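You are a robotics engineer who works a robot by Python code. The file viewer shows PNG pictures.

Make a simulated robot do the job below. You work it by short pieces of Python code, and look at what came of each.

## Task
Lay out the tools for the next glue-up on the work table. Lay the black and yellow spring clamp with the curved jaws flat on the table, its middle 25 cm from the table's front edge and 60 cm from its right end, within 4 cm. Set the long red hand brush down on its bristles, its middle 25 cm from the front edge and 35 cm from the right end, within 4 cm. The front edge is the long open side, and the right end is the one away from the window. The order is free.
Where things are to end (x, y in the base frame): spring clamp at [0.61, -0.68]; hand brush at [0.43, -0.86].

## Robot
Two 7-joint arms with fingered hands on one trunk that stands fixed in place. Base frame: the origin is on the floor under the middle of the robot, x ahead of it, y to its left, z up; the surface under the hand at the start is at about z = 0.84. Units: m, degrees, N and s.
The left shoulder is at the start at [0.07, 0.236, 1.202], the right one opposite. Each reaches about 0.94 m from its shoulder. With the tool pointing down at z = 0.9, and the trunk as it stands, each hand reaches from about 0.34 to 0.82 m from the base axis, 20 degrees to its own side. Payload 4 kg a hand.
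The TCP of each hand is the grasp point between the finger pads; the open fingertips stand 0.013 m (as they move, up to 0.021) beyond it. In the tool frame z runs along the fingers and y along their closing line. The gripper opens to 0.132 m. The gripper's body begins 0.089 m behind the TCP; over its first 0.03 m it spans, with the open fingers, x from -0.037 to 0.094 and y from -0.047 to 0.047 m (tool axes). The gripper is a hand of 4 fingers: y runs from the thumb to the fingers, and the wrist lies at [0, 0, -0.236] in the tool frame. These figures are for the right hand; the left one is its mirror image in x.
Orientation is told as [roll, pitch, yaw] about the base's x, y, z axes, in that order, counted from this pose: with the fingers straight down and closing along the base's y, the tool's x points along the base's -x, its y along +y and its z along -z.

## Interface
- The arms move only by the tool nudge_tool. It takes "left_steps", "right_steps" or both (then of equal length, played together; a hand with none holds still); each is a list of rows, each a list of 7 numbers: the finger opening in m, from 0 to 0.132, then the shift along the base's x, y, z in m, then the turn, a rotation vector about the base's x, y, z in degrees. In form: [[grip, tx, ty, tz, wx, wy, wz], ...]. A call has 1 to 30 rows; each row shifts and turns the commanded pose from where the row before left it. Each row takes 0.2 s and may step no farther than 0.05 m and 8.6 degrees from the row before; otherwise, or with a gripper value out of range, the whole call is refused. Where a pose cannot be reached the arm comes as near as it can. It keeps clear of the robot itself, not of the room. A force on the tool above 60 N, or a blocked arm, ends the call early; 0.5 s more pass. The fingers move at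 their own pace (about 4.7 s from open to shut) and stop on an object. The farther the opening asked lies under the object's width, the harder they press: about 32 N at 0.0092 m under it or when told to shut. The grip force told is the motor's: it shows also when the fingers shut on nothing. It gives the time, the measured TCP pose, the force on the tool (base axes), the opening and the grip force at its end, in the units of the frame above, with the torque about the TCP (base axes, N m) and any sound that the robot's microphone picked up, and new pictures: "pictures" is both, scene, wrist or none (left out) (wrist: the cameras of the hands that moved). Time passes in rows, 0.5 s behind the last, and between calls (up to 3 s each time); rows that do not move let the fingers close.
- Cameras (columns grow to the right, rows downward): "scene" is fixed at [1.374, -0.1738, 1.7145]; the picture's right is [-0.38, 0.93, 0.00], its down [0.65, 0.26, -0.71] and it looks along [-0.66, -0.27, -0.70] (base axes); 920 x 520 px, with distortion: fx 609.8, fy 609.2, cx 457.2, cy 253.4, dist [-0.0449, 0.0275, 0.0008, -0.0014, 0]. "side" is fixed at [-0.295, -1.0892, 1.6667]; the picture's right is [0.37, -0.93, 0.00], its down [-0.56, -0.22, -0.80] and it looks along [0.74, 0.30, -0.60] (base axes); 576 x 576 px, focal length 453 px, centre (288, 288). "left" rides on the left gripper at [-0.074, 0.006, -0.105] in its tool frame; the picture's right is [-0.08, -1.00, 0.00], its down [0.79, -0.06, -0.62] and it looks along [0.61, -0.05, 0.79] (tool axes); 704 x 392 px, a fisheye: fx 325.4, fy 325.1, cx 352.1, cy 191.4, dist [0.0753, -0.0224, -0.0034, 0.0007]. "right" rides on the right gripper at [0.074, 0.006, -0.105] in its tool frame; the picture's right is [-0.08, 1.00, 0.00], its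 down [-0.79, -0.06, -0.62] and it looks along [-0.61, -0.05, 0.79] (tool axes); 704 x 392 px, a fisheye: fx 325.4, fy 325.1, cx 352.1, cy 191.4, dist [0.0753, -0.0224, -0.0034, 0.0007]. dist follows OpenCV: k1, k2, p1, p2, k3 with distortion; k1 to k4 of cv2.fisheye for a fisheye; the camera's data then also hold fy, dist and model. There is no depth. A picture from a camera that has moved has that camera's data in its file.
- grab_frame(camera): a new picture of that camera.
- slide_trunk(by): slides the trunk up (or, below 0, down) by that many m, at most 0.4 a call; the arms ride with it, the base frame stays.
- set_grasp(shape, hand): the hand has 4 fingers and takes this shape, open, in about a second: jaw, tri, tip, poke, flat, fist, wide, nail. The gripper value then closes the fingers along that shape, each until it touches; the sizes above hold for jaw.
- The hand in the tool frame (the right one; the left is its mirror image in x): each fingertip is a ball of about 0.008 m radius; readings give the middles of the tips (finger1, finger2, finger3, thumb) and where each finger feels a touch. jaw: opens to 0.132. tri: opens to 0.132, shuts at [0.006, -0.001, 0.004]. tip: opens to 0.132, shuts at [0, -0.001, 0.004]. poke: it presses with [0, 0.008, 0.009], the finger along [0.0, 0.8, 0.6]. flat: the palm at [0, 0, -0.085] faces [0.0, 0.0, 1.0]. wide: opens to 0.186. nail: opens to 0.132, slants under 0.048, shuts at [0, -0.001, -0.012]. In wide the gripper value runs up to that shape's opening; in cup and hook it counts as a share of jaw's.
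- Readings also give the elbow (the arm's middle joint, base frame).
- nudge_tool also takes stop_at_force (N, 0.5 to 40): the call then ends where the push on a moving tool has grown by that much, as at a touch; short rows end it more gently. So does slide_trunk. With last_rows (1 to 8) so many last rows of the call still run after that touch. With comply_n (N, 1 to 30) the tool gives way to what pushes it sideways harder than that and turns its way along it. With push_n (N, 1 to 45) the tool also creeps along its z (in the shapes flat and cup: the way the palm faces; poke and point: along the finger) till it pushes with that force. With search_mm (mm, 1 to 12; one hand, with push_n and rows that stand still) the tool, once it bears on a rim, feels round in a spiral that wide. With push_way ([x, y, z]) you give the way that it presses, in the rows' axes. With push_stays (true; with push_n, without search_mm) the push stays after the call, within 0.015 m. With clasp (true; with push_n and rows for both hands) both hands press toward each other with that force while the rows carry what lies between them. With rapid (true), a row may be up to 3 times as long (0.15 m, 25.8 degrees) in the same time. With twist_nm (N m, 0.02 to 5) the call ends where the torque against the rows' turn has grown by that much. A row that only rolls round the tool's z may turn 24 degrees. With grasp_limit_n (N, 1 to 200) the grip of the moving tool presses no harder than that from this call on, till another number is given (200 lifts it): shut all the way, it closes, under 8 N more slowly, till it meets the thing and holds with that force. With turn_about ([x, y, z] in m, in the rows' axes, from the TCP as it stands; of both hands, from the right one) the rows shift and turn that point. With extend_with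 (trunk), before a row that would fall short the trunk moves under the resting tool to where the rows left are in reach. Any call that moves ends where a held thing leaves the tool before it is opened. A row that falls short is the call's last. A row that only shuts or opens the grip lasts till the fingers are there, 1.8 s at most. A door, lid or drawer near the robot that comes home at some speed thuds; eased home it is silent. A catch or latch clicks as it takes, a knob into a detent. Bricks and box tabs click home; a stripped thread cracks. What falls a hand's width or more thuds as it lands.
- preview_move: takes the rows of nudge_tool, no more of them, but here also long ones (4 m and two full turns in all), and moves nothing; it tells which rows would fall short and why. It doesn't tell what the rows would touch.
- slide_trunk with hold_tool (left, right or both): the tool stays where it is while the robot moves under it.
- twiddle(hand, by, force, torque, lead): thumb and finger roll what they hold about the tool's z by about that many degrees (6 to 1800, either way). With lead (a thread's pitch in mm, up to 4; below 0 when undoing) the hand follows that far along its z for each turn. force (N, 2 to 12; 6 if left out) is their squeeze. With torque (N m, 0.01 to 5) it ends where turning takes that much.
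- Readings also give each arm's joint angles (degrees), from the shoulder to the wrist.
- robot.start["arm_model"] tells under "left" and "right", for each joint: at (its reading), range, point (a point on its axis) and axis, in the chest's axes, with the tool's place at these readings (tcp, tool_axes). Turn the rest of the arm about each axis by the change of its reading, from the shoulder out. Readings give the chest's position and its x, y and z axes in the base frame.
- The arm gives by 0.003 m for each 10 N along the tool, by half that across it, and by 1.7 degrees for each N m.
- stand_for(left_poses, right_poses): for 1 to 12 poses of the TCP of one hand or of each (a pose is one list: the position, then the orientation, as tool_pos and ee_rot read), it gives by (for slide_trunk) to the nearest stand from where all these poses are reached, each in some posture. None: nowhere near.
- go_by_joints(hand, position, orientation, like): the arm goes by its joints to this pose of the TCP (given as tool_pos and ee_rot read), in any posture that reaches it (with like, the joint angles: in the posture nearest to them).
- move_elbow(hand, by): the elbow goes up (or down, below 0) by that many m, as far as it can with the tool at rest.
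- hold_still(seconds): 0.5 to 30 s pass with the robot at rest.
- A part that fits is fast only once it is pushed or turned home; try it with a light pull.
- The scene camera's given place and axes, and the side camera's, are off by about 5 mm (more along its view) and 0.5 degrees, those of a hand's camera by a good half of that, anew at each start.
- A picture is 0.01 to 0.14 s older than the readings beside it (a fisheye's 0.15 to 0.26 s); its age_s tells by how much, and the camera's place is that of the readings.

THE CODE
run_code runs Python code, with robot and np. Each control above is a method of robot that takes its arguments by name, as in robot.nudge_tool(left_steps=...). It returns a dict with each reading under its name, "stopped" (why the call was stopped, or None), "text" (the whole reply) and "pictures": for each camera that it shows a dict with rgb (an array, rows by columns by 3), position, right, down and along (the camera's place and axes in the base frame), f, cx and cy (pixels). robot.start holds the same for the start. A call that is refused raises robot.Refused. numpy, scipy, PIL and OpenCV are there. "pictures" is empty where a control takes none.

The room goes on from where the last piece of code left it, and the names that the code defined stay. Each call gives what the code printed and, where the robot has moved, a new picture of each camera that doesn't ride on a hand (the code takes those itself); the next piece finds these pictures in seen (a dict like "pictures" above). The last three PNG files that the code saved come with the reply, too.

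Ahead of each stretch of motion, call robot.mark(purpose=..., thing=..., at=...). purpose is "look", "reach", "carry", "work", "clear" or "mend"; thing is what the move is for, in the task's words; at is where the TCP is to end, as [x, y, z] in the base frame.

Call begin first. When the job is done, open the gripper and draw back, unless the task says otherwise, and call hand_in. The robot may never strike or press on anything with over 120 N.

Request:
begin()

```text
The code runs in /workdir/runs/start0.
time: 0.0
left_tool_pos: [0.5528, -0.0338, 1.0601]
left_ee_rot: [0.1, 0.2, 0.0]
left_force: [0.1, 0.1, -0.3]
left_ft_torque: [0.0, 0.0, -0.04]
left_grip_width: 0.1318
left_gripper_force: 0.0
left_shape: jaw
left_fingertips: [[-0.0234, 0.0741, 0.0053], [-0.0004, 0.0745, 0.0048], [0.0226, 0.0734, 0.0046], [0.0005, -0.0762, 0.0042]]
left_joint angles: [129.5, -2.9, -120.7, 77.8, -66.6, 45.1, -100.7]
left_elbow: [0.3491, 0.1936, 1.408]
right_tool_pos: [0.3898, -0.5308, 1.1145]
right_ee_rot: [0.1, 0.0, 0.0]
right_force: [-0.3, -0.7, 0.6]
right_ft_torque: [0.03, 0.03, -0.01]
right_grip_width: 0.1319
right_gripper_force: 0.1
right_shape: jaw
right_fingertips: [[0.0227, 0.0734, 0.0051], [-0.0001, 0.0738, 0.0054], [-0.0233, 0.0736, 0.0052], [0.0006, -0.0751, 0.0032]]
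right_joint angles: [2.4, 134.0, -4.8, 103.6, -75.6, 42.0, 16.3]
right_elbow: [0.0905, -0.4857, 1.4443]
trunk travel left (down, up): [-0.681, 0.259]
chest position: [0.0047, -0.0026, 1.2004]
chest axes: [[1.0, 0.0002, -0.0033], [-0.0002, 1.0, 0.0019], [0.0033, -0.0019, 1.0]]
at 0 s; pictures: scene, side
```

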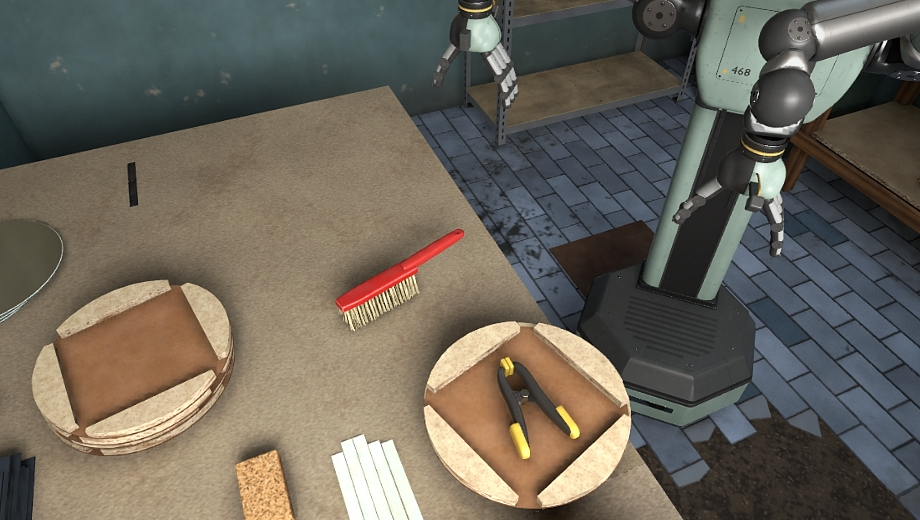

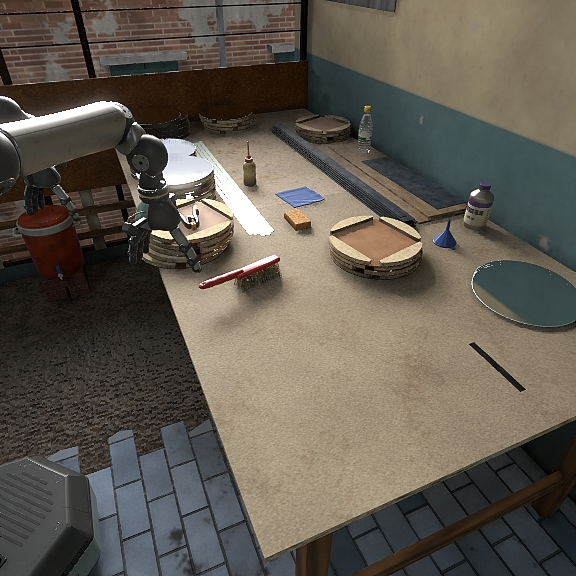

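```python
from PIL import Image
import cv2, os
print(robot.start.keys())
print(robot.start['pictures'].keys())
P={}
for c in ['scene','side','left','right']:
    r=robot.grab_frame(camera=c)
    p=r['pictures'][c]; P[c]=p
    print(c,{k:(v if k!='rgb' else v.shape) for k,v in p.items()})
    Image.fromarray(p['rgb']).save(f'{c}0.png')
print(robot.start['arm_model'])
print(os.getcwd())
```

```text
dict_keys(['stopped', 'text', 'time', 'left_tool_pos', 'left_ee_rot', 'left_force', 'left_ft_torque', 'left_grip_width', 'left_gripper_force', 'left_shape', 'left_fingertips', 'left_joint angles', 'left_elbow', 'right_tool_pos', 'right_ee_rot', 'right_force', 'right_ft_torque', 'right_grip_width', 'right_gripper_force', 'right_shape', 'right_fingertips', 'right_joint angles', 'right_elbow', 'trunk travel left (down, up)', 'chest position', 'chest axes', 'pictures', 'arm_model'])
dict_keys(['scene', 'right', 'left', 'side'])
scene {'position': array([ 1.374 , -0.1738,  1.7145]), 'right': array([-0.3757,  0.9267,  0.    ]), 'down': array([ 0.6489,  0.2631, -0.7139]), 'along': array([-0.6616, -0.2682, -0.7002]), 'f': 609.8, 'cx': 457.2, 'cy': 253.4, 'fy': 609.2, 'dist': array([-0.0449,  0.0275,  0.0008, -0.0014,  0.    ]), 'model': 'radial', 'age_s': 0.027, 'rgb': (520, 920, 3)}
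side {'position': array([-0.295 , -1.0892,  1.6667]), 'right': array([ 0.3719, -0.9283,  0.    ]), 'down': array([-0.5562, -0.2228, -0.8007]), 'along': array([ 0.7432,  0.2978, -0.5991]), 'f': 452.7, 'cx': 288.0, 'cy': 288.0, 'age_s': 0.023, 'rgb': (576, 576, 3)}
left {'position': array([ 0.6258, -0.0288,  1.1656]), 'right': array([ 0.0777, -0.997 , -0.0018]), 'down': array([-0.784 , -0.0623,  0.6177]), 'along': array([-0.6159, -0.0466, -0.7864]), 'f': 325.4, 'cx': 352.1, 'cy': 191.4, 'fy': 325.1, 'dist': array([ 0.0753, -0.0224, -0.0034,  0.0007]), 'model': 'fisheye', 'age_s': 0.178, 'rgb': (392, 704, 3)}
right {'position': array([ 0.3181, -0.5256,  1.2208]), 'right': array([ 7.900e-02,  9.969e-01, -6.000e-04]), 'down': array([ 0.7854, -0.0618,  0.6159]), 'along': array([ 0.6139, -0.0492, -0.7878]), 'f': 325.4, 'cx': 352.1, 'cy': 191.4, 'fy': 325.1, 'dist': array([ 0.0753, -0.0224, -0.0034,  0.0007]), 'model': 'fisheye', 'age_s': 0.237, 'rgb': (392, 704, 3)}
{'left': {'at': [129.5, -2.91, -120.74, 77.78, -66.64, 45.14, -100.74], 'range': [[-66.0, 170.0], [-23.0, 147.0], [-147.0, 147.0], [2.0, 144.0], [-84.0, 84.0], [-115.0, 115.0], [-172.0, 172.0]], 'point': [[0.066, 0.1646, 0.0001], [0.066, 0.2378, 0.0], [0.1461, 0.2327, 0.0665], [0.3422, 0.1937, 0.2084], [0.4896, -0.0403, 0.1537], [0.5446, -0.0301, 0.0986], [0.5449, -0.0302, 0.0436]], 'axis': [[0.0, -1.0, 0.0019], [-0.6386, 0.0015, 0.7695], [-0.7685, 0.0495, -0.6379], [0.5688, 0.5092, -0.6458], [-0.6891, -0.1335, -0.7122], [-0.1866, 0.9824, -0.0036], [-0.0054, 0.0027, 1.0]], 'slides': [False, False, False, False, False, False, False], 'tcp': [0.5458, -0.0307, -0.1377], 'tool_axes': [[-1.0, -0.0003, -0.0054], [-0.0002, 1.0, -0.0027], [0.0054, -0.0027, -1.0]]}, 'right': {'at': [2.37, 134.05, -4.81, 103.61, -75.64, 42.04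, 16.32], 'range': [[-66.0, 170.0], [-23.0, 147.0], [-147.0, 147.0], [2.0, 144.0], [-84.0, 84.0], [-115.0, 115.0], [-172.0, 172.0]], 'point': [[0.066, -0.1599, 0.0008], [0.066, -0.2332, 0.0009], [0.0628, -0.308, 0.0734], [0.0866, -0.4842, 0.2422], [0.3668, -0.4751, 0.2132], [0.3819, -0.5257, 0.1551], [0.3822, -0.5259, 0.1001]], 'axis': [[0.0, -1.0, 0.0019], [-0.999, -0.0001, -0.0447], [-0.0311, -0.7174, 0.6959], [0.0518, 0.6942, 0.7179], [0.2046, -0.711, 0.6727], [0.9598, 0.2807, 0.0048], [0.0057, -0.0027, -1.0]], 'slides': [False, False, False, False, False, False, False], 'tcp': [0.3833, -0.5264, -0.0812], 'tool_axes': [[-1.0, 0.0002, -0.0057], [0.0003, 1.0, -0.0027], [0.0057, -0.0027, -1.0]]}}
/workdir/runs/start0
at 0 s; pictures: side0.png, left0.png, right0.png
```

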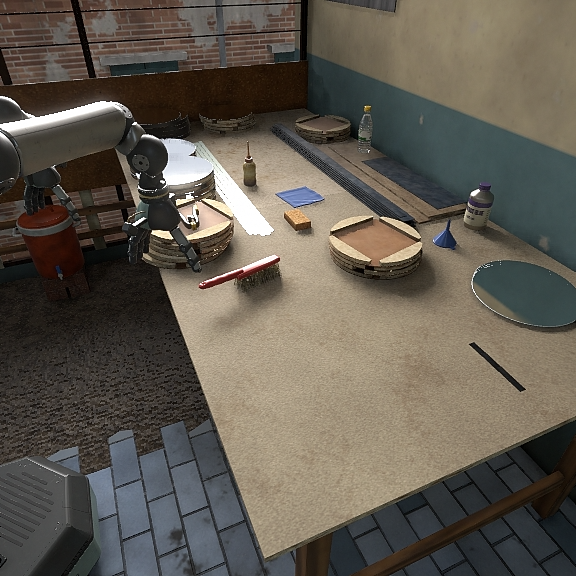

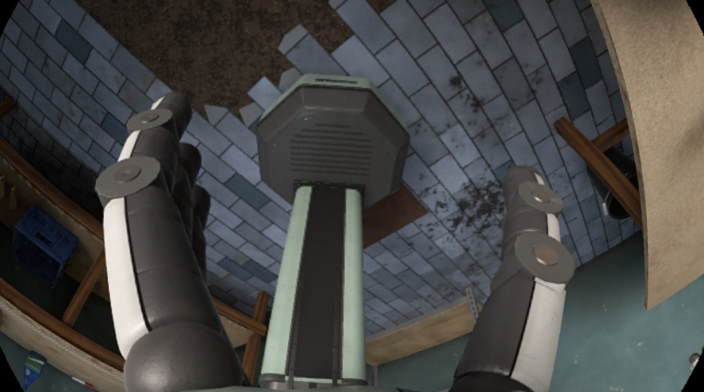

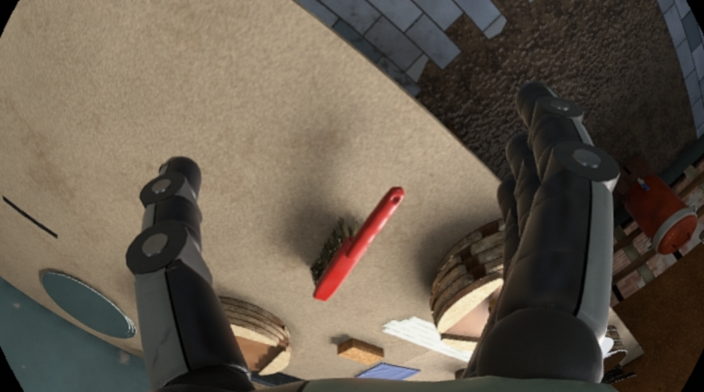

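```python
def ray(p,u,v):
    f=p['f']; fy=p.get('fy',f)
    K=np.array([[f,0,p['cx']],[0,fy,p['cy']],[0,0,1.]])
    pt=np.array([[[u,v]]],float)
    m=p.get('model')
    if m=='fisheye': n=cv2.fisheye.undistortPoints(pt,K,np.array(p['dist'],float))[0,0]
    elif m=='radial': n=cv2.undistortPoints(pt,K,np.array(p['dist'],float))[0,0]
    else: n=[(u-p['cx'])/f,(v-p['cy'])/fy]
    d=n[0]*np.array(p['right'])+n[1]*np.array(p['down'])+np.array(p['along'])
    return np.array(p['position']),d/np.linalg.norm(d)
def onz(p,u,v,z):
    o,d=ray(p,u,v); return o+d*(z-o[2])/d[2]
def tri(*obs):
    A=np.zeros((3,3));b=np.zeros(3);R=[]
    for p,u,v in obs:
        o,d=ray(p,u,v);M=np.eye(3)-np.outer(d,d);A+=M;b+=M@o;R.append((o,M))
    x=np.linalg.solve(A,b)
    return x.round(4),[round(float(np.linalg.norm(M@(x-o))),4) for o,M in R]
def proj(p,X):
    X=np.atleast_2d(np.array(X,float))-p['position']
    C=np.stack([X@p['right'],X@p['down'],X@p['along']],1)
    f=p['f']; fy=p.get('fy',f)
    K=np.array([[f,0,p['cx']],[0,fy,p['cy']],[0,0,1.]])
    m=p.get('model')
    if m=='fisheye': return cv2.fisheye.projectPoints(C[:,None],np.zeros(3),np.zeros(3),K,np.array(p['dist'],float))[0][:,0]
    return cv2.projectPoints(C[:,None],np.zeros(3),np.zeros(3),K,np.array(p.get('dist',np.zeros(5)),float))[0][:,0]
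from PIL import ImageDraw
def crop(p,box,s,name,pts=None,grid=10):
    im=Image.fromarray(p['rgb']).crop(box).resize(((box[2]-box[0])*s,(box[3]-box[1])*s),Image.BICUBIC)
    d=ImageDraw.Draw(im)
    for u in range((box[0]//grid+1)*grid,box[2],grid):
        x=(u-box[0]+.5)*s; d.line([(x,0),(x,8)],fill=(0,255,255)); 
        if u%(2*grid)==0 or s*grid>=50: d.text((x-8,10),str(u),fill=(0,255,255))
    for v in range((box[1]//grid+1)*grid,box[3],grid):
        y=(v-box[1]+.5)*s; d.line([(0,y),(8,y)],fill=(0,255,255)); d.text((10,y-5),str(v),fill=(0,255,255))
        for u in range((box[0]//grid+1)*grid,box[2],grid):
            x=(u-box[0]+.5)*s; d.point([(x,y),(x+1,y),(x,y+1),(x-1,y),(x,y-1)],fill=(0,255,255))
    if pts is not None:
        for u,v in proj(p,pts):
            x=(u-box[0]+.5)*s;y=(v-box[1]+.5)*s; d.ellipse([x-3,y-3,x+3,y+3],outline=(0,255,0))
    im.save(name)
crop(P['scene'],(470,340,610,480),7,'a.png')
crop(P['scene'],(320,210,480,345),6,'b.png')
crop(P['side'],(130,180,300,310),6,'c.png')
```

```text
at 0 s; pictures: a.png, b.png, c.png
```

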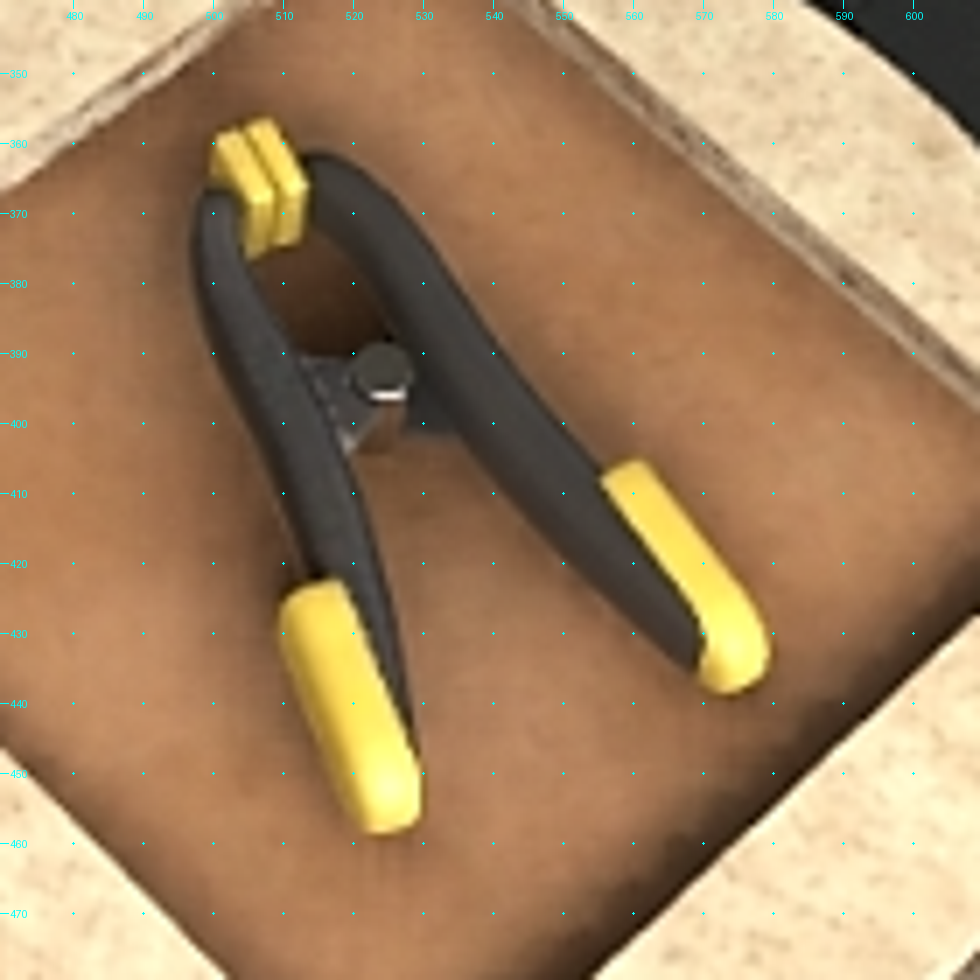

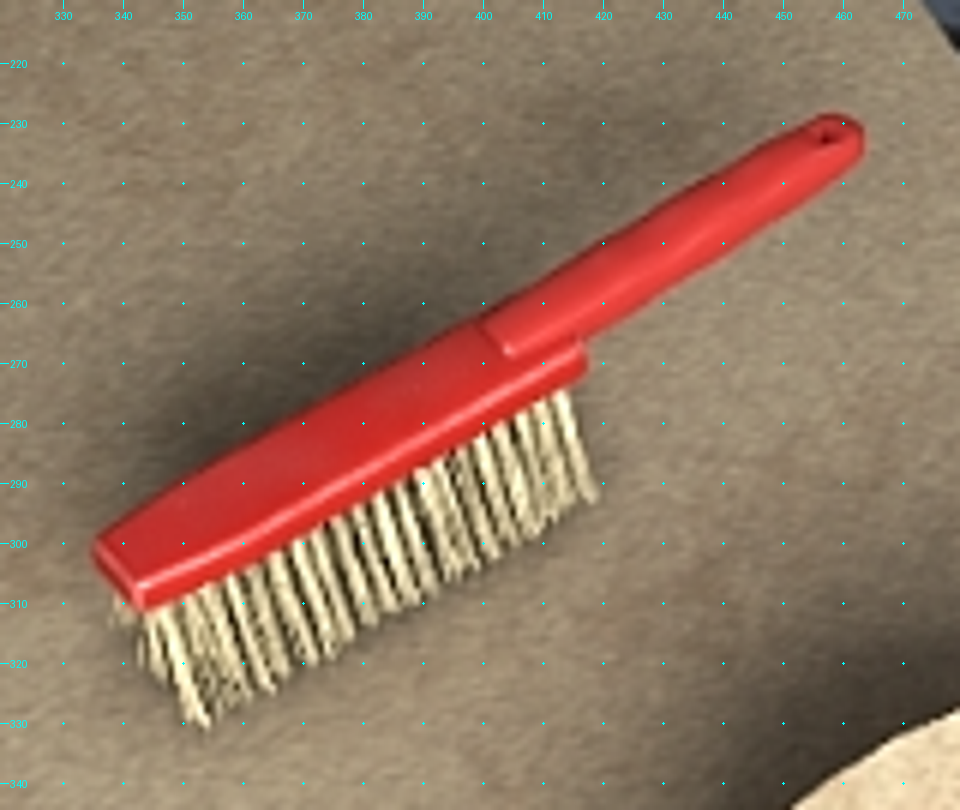

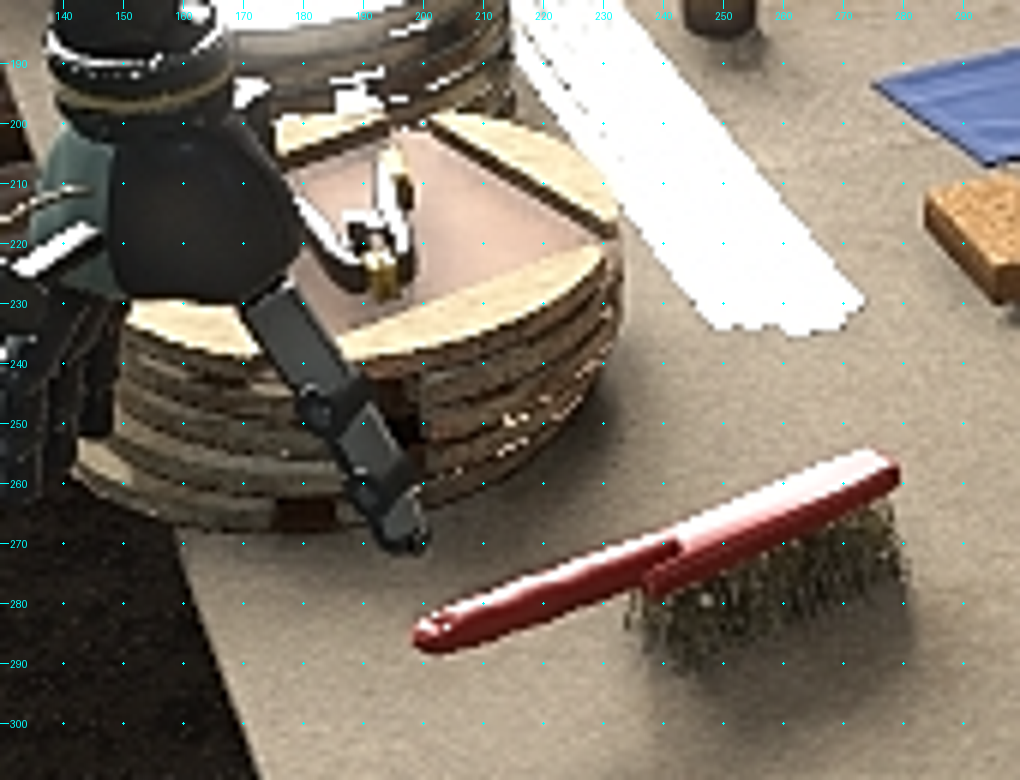

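```python
S,D,Rr=P['scene'],P['side'],P['right']
crop(Rr,(290,170,430,320),6,'a.png')
print('hole',tri((S,457,232),(D,203,283.5)), tri((S,457,232),(D,203,283.5),(Rr,396,197)))
print('head end',tri((S,338.5,303.5),(D,277,255.5)),tri((S,338.5,303.5),(D,277,255.5),(Rr,320,298)))
print('step',tri((S,401.5,265.3),(D,241,269)))
print('corner',tri((S,388,85.5),(D,266,558)))
print('tape',tri((S,131.5,162.5),(D,523.5,390)),tri((S,133.5,206),(D,472,343.5)))
print('pad',tri((S,506.5,362),(D,193,222.5)))
print('pivot',tri((S,524,392.5),(D,189,215)))
print('handle',tri((S,524.5,454),(D,195,203.5)))
for uv in [(388,85.5),(500,252),(680,519),(0,169),(200,126)]: print(uv,onz(S,*uv,0.84).round(3))
for uv in [(266,558),(160,270),(575,412)]: print(uv,onz(D,*uv,0.84).round(3))
crop(S,(400,300,660,520),4,'b.png',grid=20)
crop(S,(0,0,920,520),1,'c.png',pts=[[.61,-.68,.84],[.43,-.86,.84]],grid=100)
```

```text
hole (array([ 0.5648, -0.4958,  0.9198]), [0.0061, 0.0061]) (array([ 0.5652, -0.4946,  0.9199]), [0.0069, 0.0053, 0.0019])
head end (array([ 0.8   , -0.622 ,  0.9045]), [0.008, 0.008]) (array([ 0.7995, -0.6215,  0.9031]), [0.009, 0.0072, 0.0023])
step (array([ 0.6799, -0.5576,  0.9123]), [0.0077, 0.0077])
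corner (array([ 0.0043, -0.9345,  0.8536]), [0.0045, 0.0045])
tape (array([ 0.5623, -1.3419,  0.8498]), [0.0069, 0.0069]) (array([ 0.685 , -1.2211,  0.8465]), [0.0077, 0.0077])
pad (array([ 0.8298, -0.3054,  0.9386]), [0.0066, 0.0066])
pivot (array([ 0.8715, -0.2639,  0.9379]), [0.0065, 0.0065])
handle (array([ 0.9624, -0.2329,  0.9338]), [0.0073, 0.0073])
(388, 85.5) [-0.015 -0.951  0.84 ]
(500, 252) [ 0.511 -0.429  0.84 ]
(680, 519) [ 0.931 -0.009  0.84 ]
(0, 169) [ 0.692 -1.647  0.84 ]
(200, 126) [ 0.357 -1.315  0.84 ]
(266, 558) [ 0.007 -0.928  0.84 ]
(160, 270) [ 0.667 -0.26   0.84 ]
(575, 412) [ 0.54  -1.445  0.84 ]
at 0 s; pictures: a.png, b.png, c.png
```

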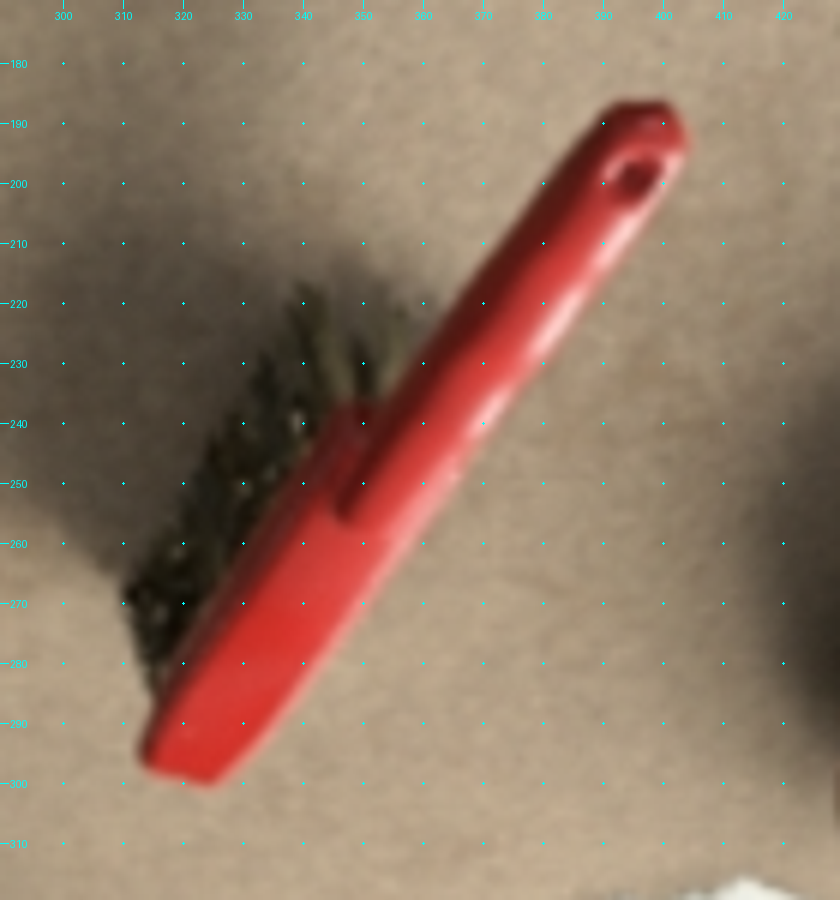

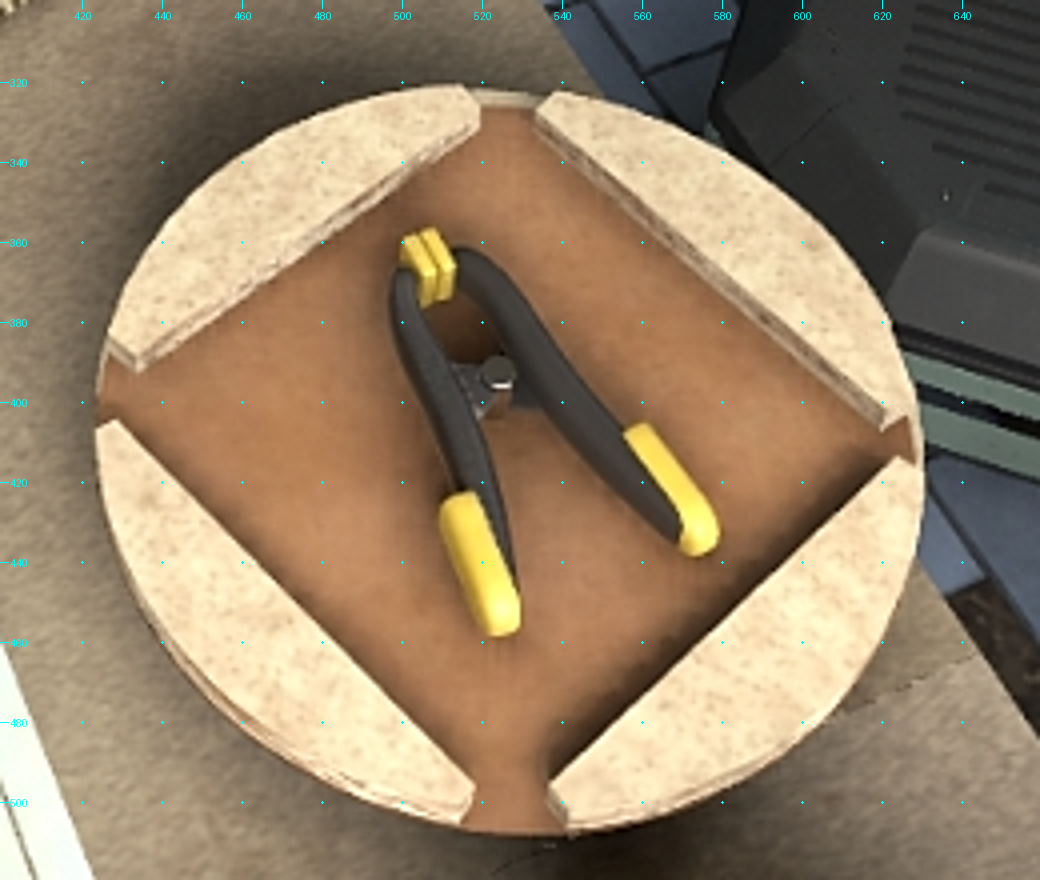

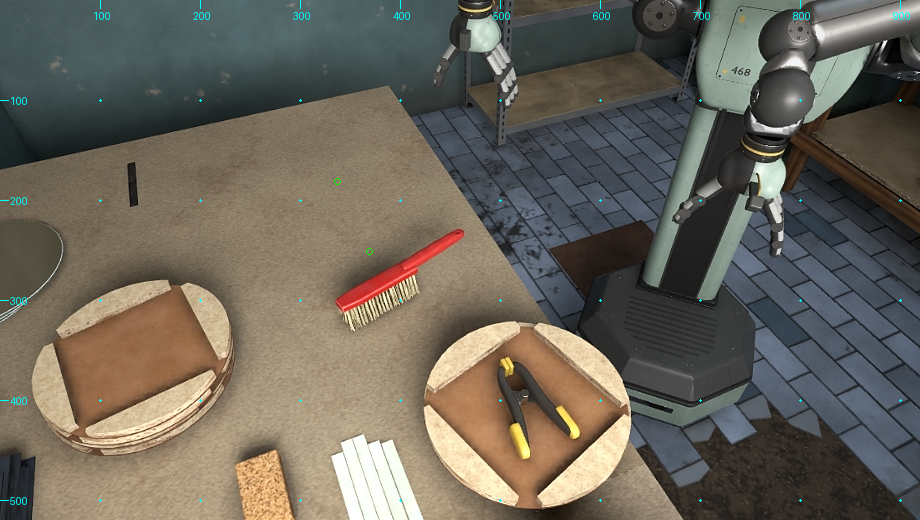

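```python
from scipy.spatial.transform import Rotation as Rot
R0=np.diag([-1.,1,-1])
def Rtool(rpy): return Rot.from_euler('xyz',rpy,degrees=True).as_matrix()@R0
def tips(r,h): return np.array(r[h+'_tool_pos'])+np.array(r[h+'_fingertips'])@Rtool(r[h+'_ee_rot']).T
st=robot.start
TR,TL=tips(st,'right'),tips(st,'left')
print(TR,TL)
print(proj(S,TR),proj(S,TL),proj(D,TR),proj(D,TL),proj(Rr,TR))
crop(S,(420,40,540,120),8,'a.png',pts=TR)
crop(S,(660,180,800,270),7,'b.png',pts=TL)
crop(D,(110,220,220,290),9,'c.png',pts=TR)
```

```text
[[ 0.3671     -0.45739121  1.10952811]
 [ 0.3899     -0.45699069  1.10922881]
 [ 0.4131     -0.45719104  1.10942846]
 [ 0.3892     -0.6058943   1.11116893]] [[ 0.57618181  0.04030914  1.05484769]
 [ 0.5531837   0.04070826  1.05542867]
 [ 0.53018453  0.03960792  1.05570703]
 [ 0.55228488 -0.10999255  1.05576878]]
[[517.31050849  99.30788898]
 [513.78946497 105.22663205]
 [509.81530868 111.11365459]
 [441.59573193  89.15794169]] [[778.86015286 259.70663163]
 [779.5723163  249.93048766]
 [779.20257771 240.34951197]
 [682.60341764 225.19942072]] [[136.08922411 259.91929057]
 [142.18825617 254.88807165]
 [148.36768952 249.80501211]
 [198.76961283 268.04992649]] [[ 45.1109888  205.43271026]
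 [ 38.92462709 208.5155994 ]
 [ 33.00261163 211.8627804 ]
 [ 79.1509307  217.57823362]] [[535.24710094 104.24652708]
 [524.85381318 152.83516381]
 [513.5731288  195.21460948]
 [184.36412713 176.26134129]]
at 0 s; pictures: a.png, b.png, c.png
```

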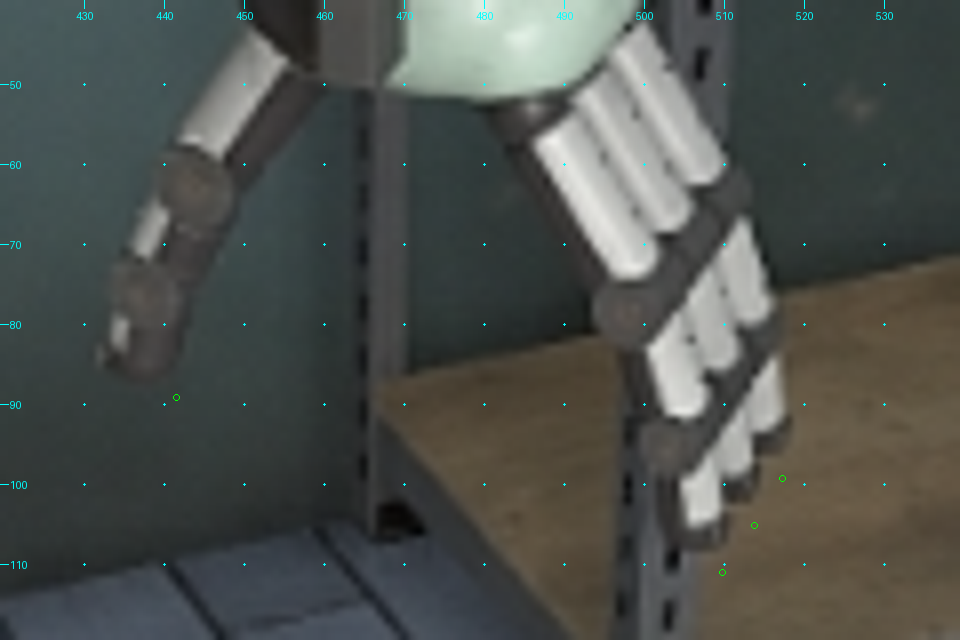

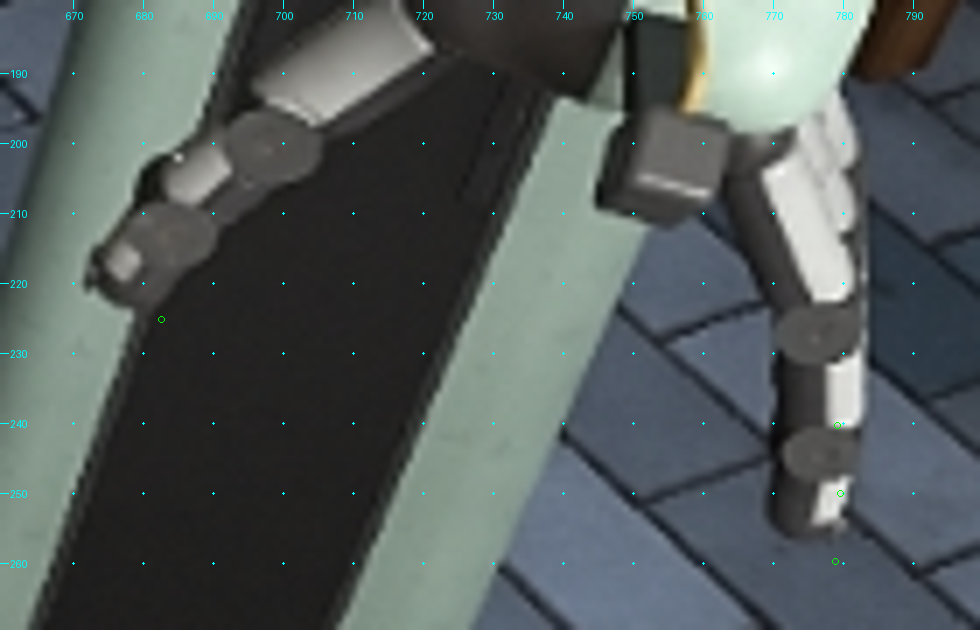

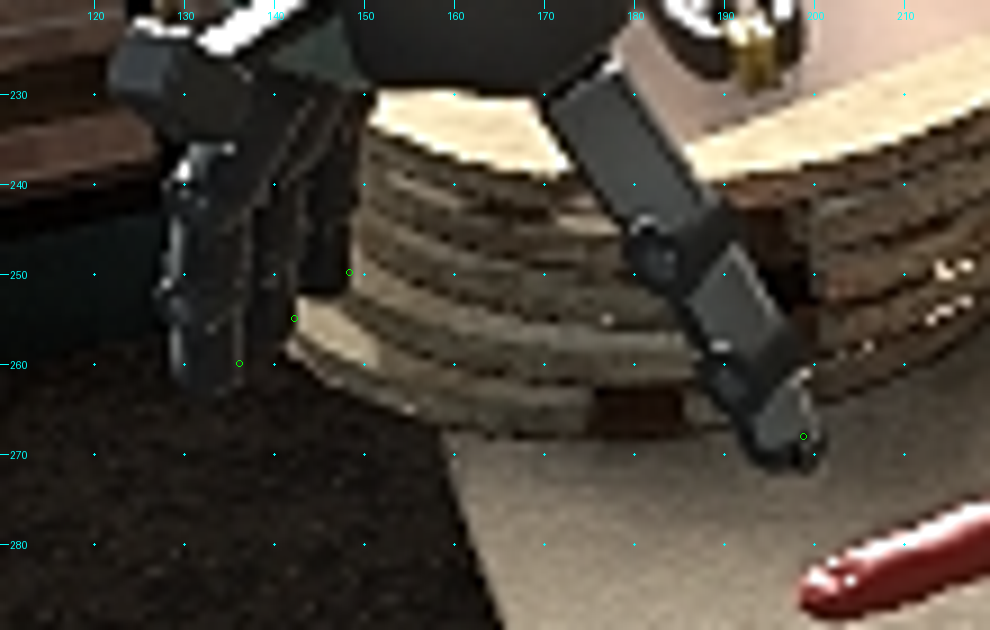

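```python
crop(Rr,(100,60,640,330),2,'a.png',pts=TR,grid=20)
crop(S,(20,260,260,470),4,'b.png')
crop(D,(270,190,440,290),6,'c.png')
```

```text
at 0 s; pictures: a.png, b.png, c.png
```

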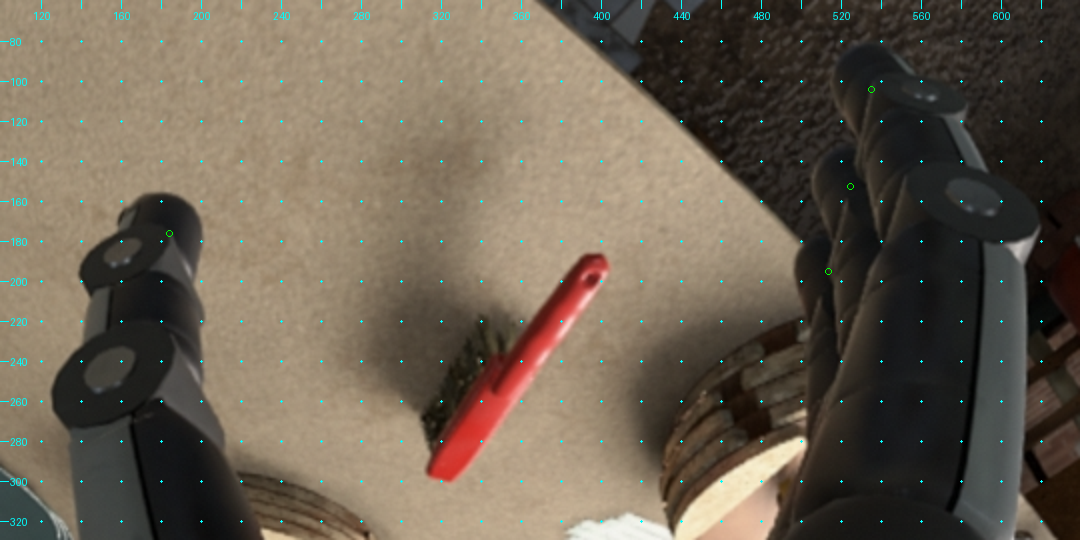

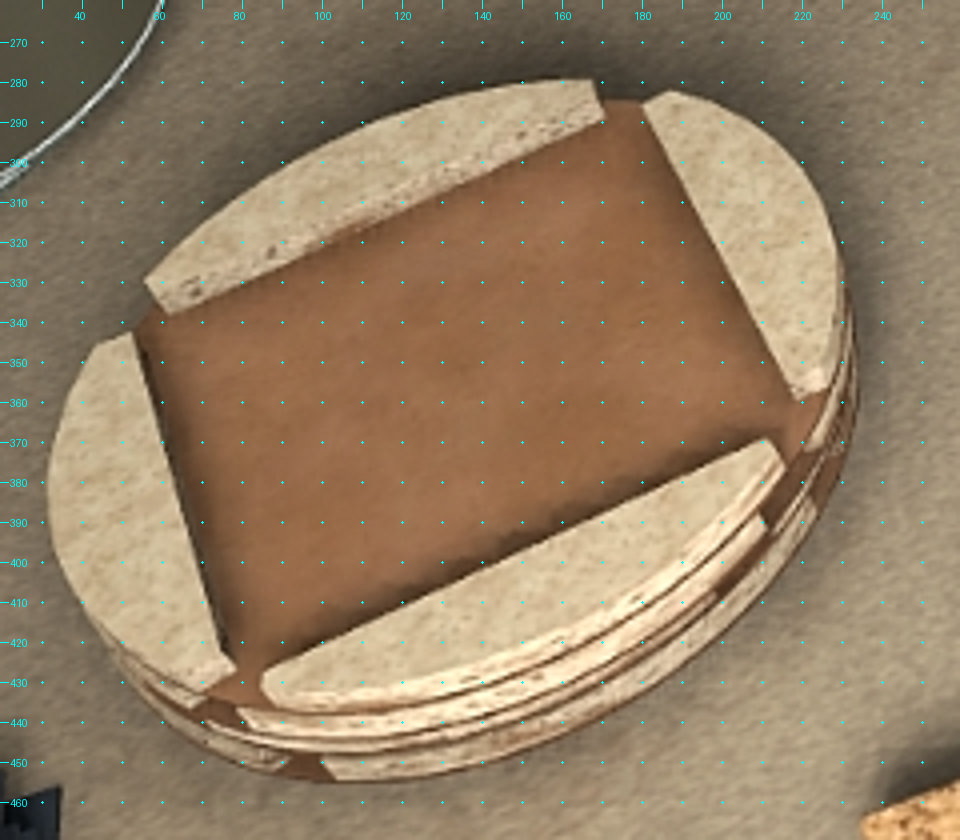

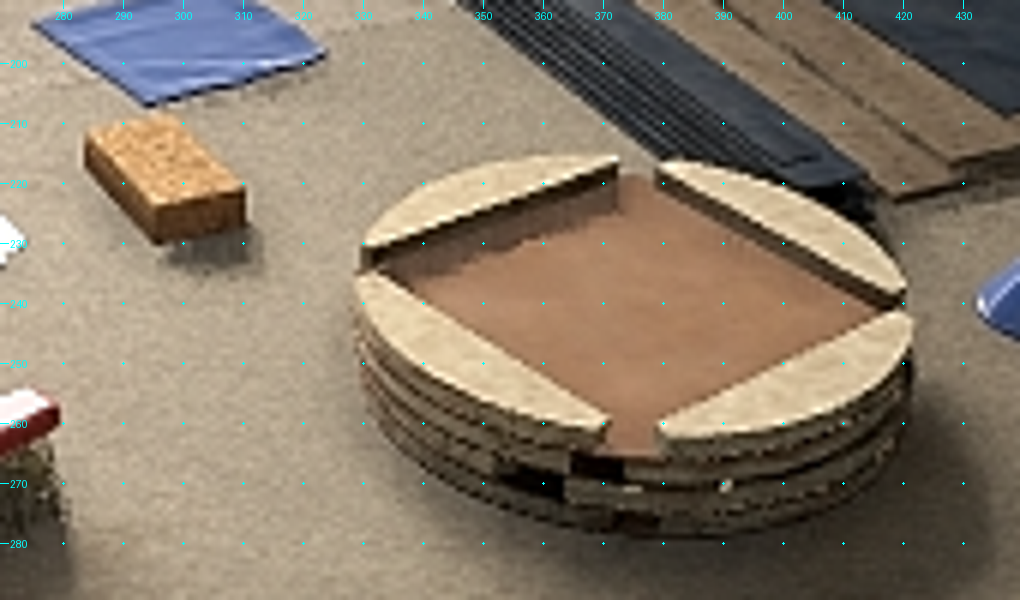

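```python
from scipy.optimize import least_squares
def adj(p,x):
    q=dict(p); Rm=Rot.from_rotvec(x[3:6]).as_matrix()
    q['position']=p['position']+x[:3]
    for k in('right','down','along'): q[k]=Rm@p[k]
    return q
cams=[S,D,Rr]
known=[(0,TR[0],513.8,91.7),(0,TR[1],510,98),(0,TR[2],506.2,104),(0,TR[3],437.6,82.5),(0,TL[0],774.5,252),(0,TL[3],678.5,218.5),
(1,TR[0],132.7,258.8),(1,TR[2],145,248.8),(1,TR[3],196.2,267.7)]
free={'hole':[(0,457,232),(1,203,283.5),(2,395.5,199)],
'headend':[(0,338.5,303.5),(1,277,255.5),(2,319.5,298.5)],
'step':[(0,401.5,265.3),(1,241,269),(2,351,258)],
'corner':[(0,388,85.5),(1,266,558)],
'tape1':[(0,131.5,162.5),(1,523.5,390),(2,3,197.5)],'tape2':[(0,133.5,206),(1,472,343.5),(2,56.5,236)],
'pad':[(0,506.5,362),(1,193,222.5)],'pivot':[(0,524,392.5),(1,189,215)],'h1':[(0,524.5,454),(1,195,203.5)],
'd1':[(0,167.5,279.5),(1,379,260)],'d2':[(0,180,285.5),(1,371,259.5)],'d3':[(0,211,369),(1,330,230.5)],'d4':[(0,85,427.5),(1,372.5,215.7)],'d5':[(0,74.5,423),(1,378.7,217)],'d6':[(0,55.5,329.5),(1,419,241)],'d7':[(0,52.5,342.5),(1,420,238)],
'e1':[(0,429,404.5),(1,232,216.5)],'e2':[(0,427,384),(1,229,220)],'e3':[(0,518,496),(1,201,199.5)],'e4':[(0,537,496),(1,193,198.5)],
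}
names=list(free)
X0=np.concatenate([np.zeros(18)]+[tri(*[(cams[c],u,v) for c,u,v in free[n]])[0] for n in names])
def res(x):
    cs=[adj(cams[i],x[6*i:6*i+6]) for i in range(3)];r=[]
    for i,(sp,sa) in enumerate([(.005,.5),(.005,.5),(.003,.3)]):
        r+=list(x[6*i:6*i+3]/sp)+list(x[6*i+3:6*i+6]/np.radians(sa))
    for c,X,u,v in known: r+=list((proj(cs[c],X)[0]-[u,v])/1.)
    XX=x[18:].reshape(-1,3)
    for n,X in zip(names,XX):
        for c,u,v in free[n]: r+=list((proj(cs[c],X)[0]-[u,v])/.8)
    zs=[XX[names.index(n)][2] for n in('corner','tape1','tape2')]
    r+=[(zs[0]-zs[1])/.002,(zs[1]-zs[2])/.001]
    return np.array(r)
sol=least_squares(res,X0,x_scale=.005)
print(sol.cost,np.abs(sol.fun).max());print(sol.x[:18].reshape(3,6).round(4))
for n,X in zip(names,sol.x[18:].reshape(-1,3)): print(n,X.round(4))
xS,xD=sol.x[:6],sol.x[6:12]
S2,D2,R2=adj(S,xS),adj(D,xD),adj(Rr,sol.x[12:18])
```

```text
16.401471729199553 2.204287301522818
[[-0.      0.0069 -0.0033  0.002  -0.0071 -0.0012]
 [-0.0023 -0.0006 -0.002  -0.0014 -0.0016 -0.0068]
 [ 0.      0.0004 -0.0013  0.006   0.0006 -0.0015]]
hole [ 0.5746 -0.4908  0.9109]
headend [ 0.8071 -0.621   0.8949]
step [ 0.6888 -0.5549  0.9036]
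corner [ 0.0078 -0.9312  0.8365]
tape1 [ 0.565  -1.3464  0.8365]
tape2 [ 0.6876 -1.2248  0.8361]
pad [ 0.84   -0.3017  0.9324]
pivot [ 0.8818 -0.2603  0.9321]
h1 [ 0.9726 -0.2301  0.9285]
d1 [ 0.8831 -0.9281  0.9084]
d2 [ 0.8832 -0.9025  0.9032]
d3 [ 1.0091 -0.7346  0.9046]
d4 [ 1.1643 -0.8425  0.9048]
d5 [ 1.1643 -0.8642  0.9033]
d6 [ 1.0458 -1.0257  0.9083]
d7 [ 1.0651 -1.0191  0.9011]
e1 [ 0.9458 -0.3866  0.919 ]
e2 [ 0.9163 -0.401   0.9235]
e3 [ 1.0274 -0.2209  0.9181]
e4 [ 1.0192 -0.1969  0.9213]
at 0 s; pictures: none, as the robot has not moved
```

```python
def top(p,c,half,z,name,n=900,pts=None,step=.02):
    xs=c[0]+half-(np.arange(n)+.5)*2*half/n; ys=c[1]+half-(np.arange(n)+.5)*2*half/n
    XX,YY=np.meshgrid(xs,ys,indexing='ij')
    uv=proj(p,np.stack([XX.ravel(),YY.ravel(),np.full(n*n,z)],1)).reshape(n,n,2).astype(np.float32)
    im=Image.fromarray(cv2.remap(p['rgb'],uv[...,0],uv[...,1],cv2.INTER_CUBIC)); d=ImageDraw.Draw(im)
    f=lambda x,y:((c[1]+half-y)*n/2/half,(c[0]+half-x)*n/2/half)
    gx=np.arange(np.ceil((c[0]-half)/step),np.floor((c[0]+half)/step)+1)*step; gy=np.arange(np.ceil((c[1]-half)/step),np.floor((c[1]+half)/step)+1)*step
    for x in gx:
        d.text((2,f(x,0)[1]-5),'%.2f'%x,fill=(0,255,255))
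        for y in gy:
            u,v=f(x,y); d.line([(u-3,v),(u+3,v)],fill=(0,255,255)); d.line([(u,v-3),(u,v+3)],fill=(0,255,255))
    for y in gy: d.text((f(0,y)[0]-12,2),'%.2f'%y,fill=(0,255,255))
    if pts is not None:
        for X in pts:
            u,v=f(X[0],X[1]); d.ellipse([u-4,v-4,u+4,v+4],outline=(0,255,0))
    im.save(name)
top(S2,(.9,-.26),.17,.922,'a.png')
top(S2,(.69,-.55),.16,.898,'b.png')
am=st['arm_model']['right']
q0=np.array(am['at']);rng=np.array(am['range']);pt=np.array(am['point']);ax=np.array(am['axis']);ax/=np.linalg.norm(ax,axis=1)[:,None]
CP=np.array(st['chest position']);CA=np.array(st['chest axes']).T
def fk(q,dz=0):
    Rm=np.eye(3);t=np.zeros(3);pts=[]
    for i in range(7):
        pts.append(Rm@pt[i]+t)
        Ri=Rot.from_rotvec(ax[i]*np.radians(q[i]-q0[i])).as_matrix()
        t=t+Rm@(pt[i]-Ri@pt[i]);Rm=Rm@Ri
    c=CP+[0,0,dz]
    return c+CA@(Rm@am['tcp']+t),CA@Rm@np.array(am['tool_axes']).T,c+np.array(pts)@CA.T
print(fk(q0))
print(robot.preview_move(right_steps=[[.08,.325,-.04,-.22,0,0,-29]])['text'])
```

```text
(array([ 0.38783732, -0.52876906,  1.11693495]), array([[-1.00001885e+00,  9.10900000e-05,  2.40054000e-03],
       [ 1.08300000e-05,  1.00000519e+00, -7.98860000e-04],
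       [-2.39962000e-03, -8.00990000e-04, -1.00002394e+00]]), array([[ 0.07073462, -0.16248832,  1.20067839],
       [ 0.07074961, -0.23578851,  1.20063912],
       [ 0.06780382, -0.3107269 ,  1.27300756],
       [ 0.0921961 , -0.48724286,  1.44139424],
       [ 0.37229858, -0.47803172,  1.41148687],
       [ 0.38721697, -0.52851831,  1.3532409 ],
       [ 0.38733551, -0.52861375,  1.29823953]]))
right hand would fall short: row 1 (row 1: joint 1, 2 at its end (1 is at the shoulder); short by 0.1 m and 8.0 degrees; no clear posture reaches the last pose from here; it does with the tool turned by [8.0, -29.0, 0.0] degrees about the base axes; with extend_with the robot looks for a place from which the rows are in reach)
right fingertips at the last pose, as now bent (base frame): [[0.73, -0.494, 0.891], [0.75, -0.505, 0.891], [0.77, -0.516, 0.891], [0.678, -0.635, 0.892]]
at 0 s; pictures: scene, side, a.png, b.png
```

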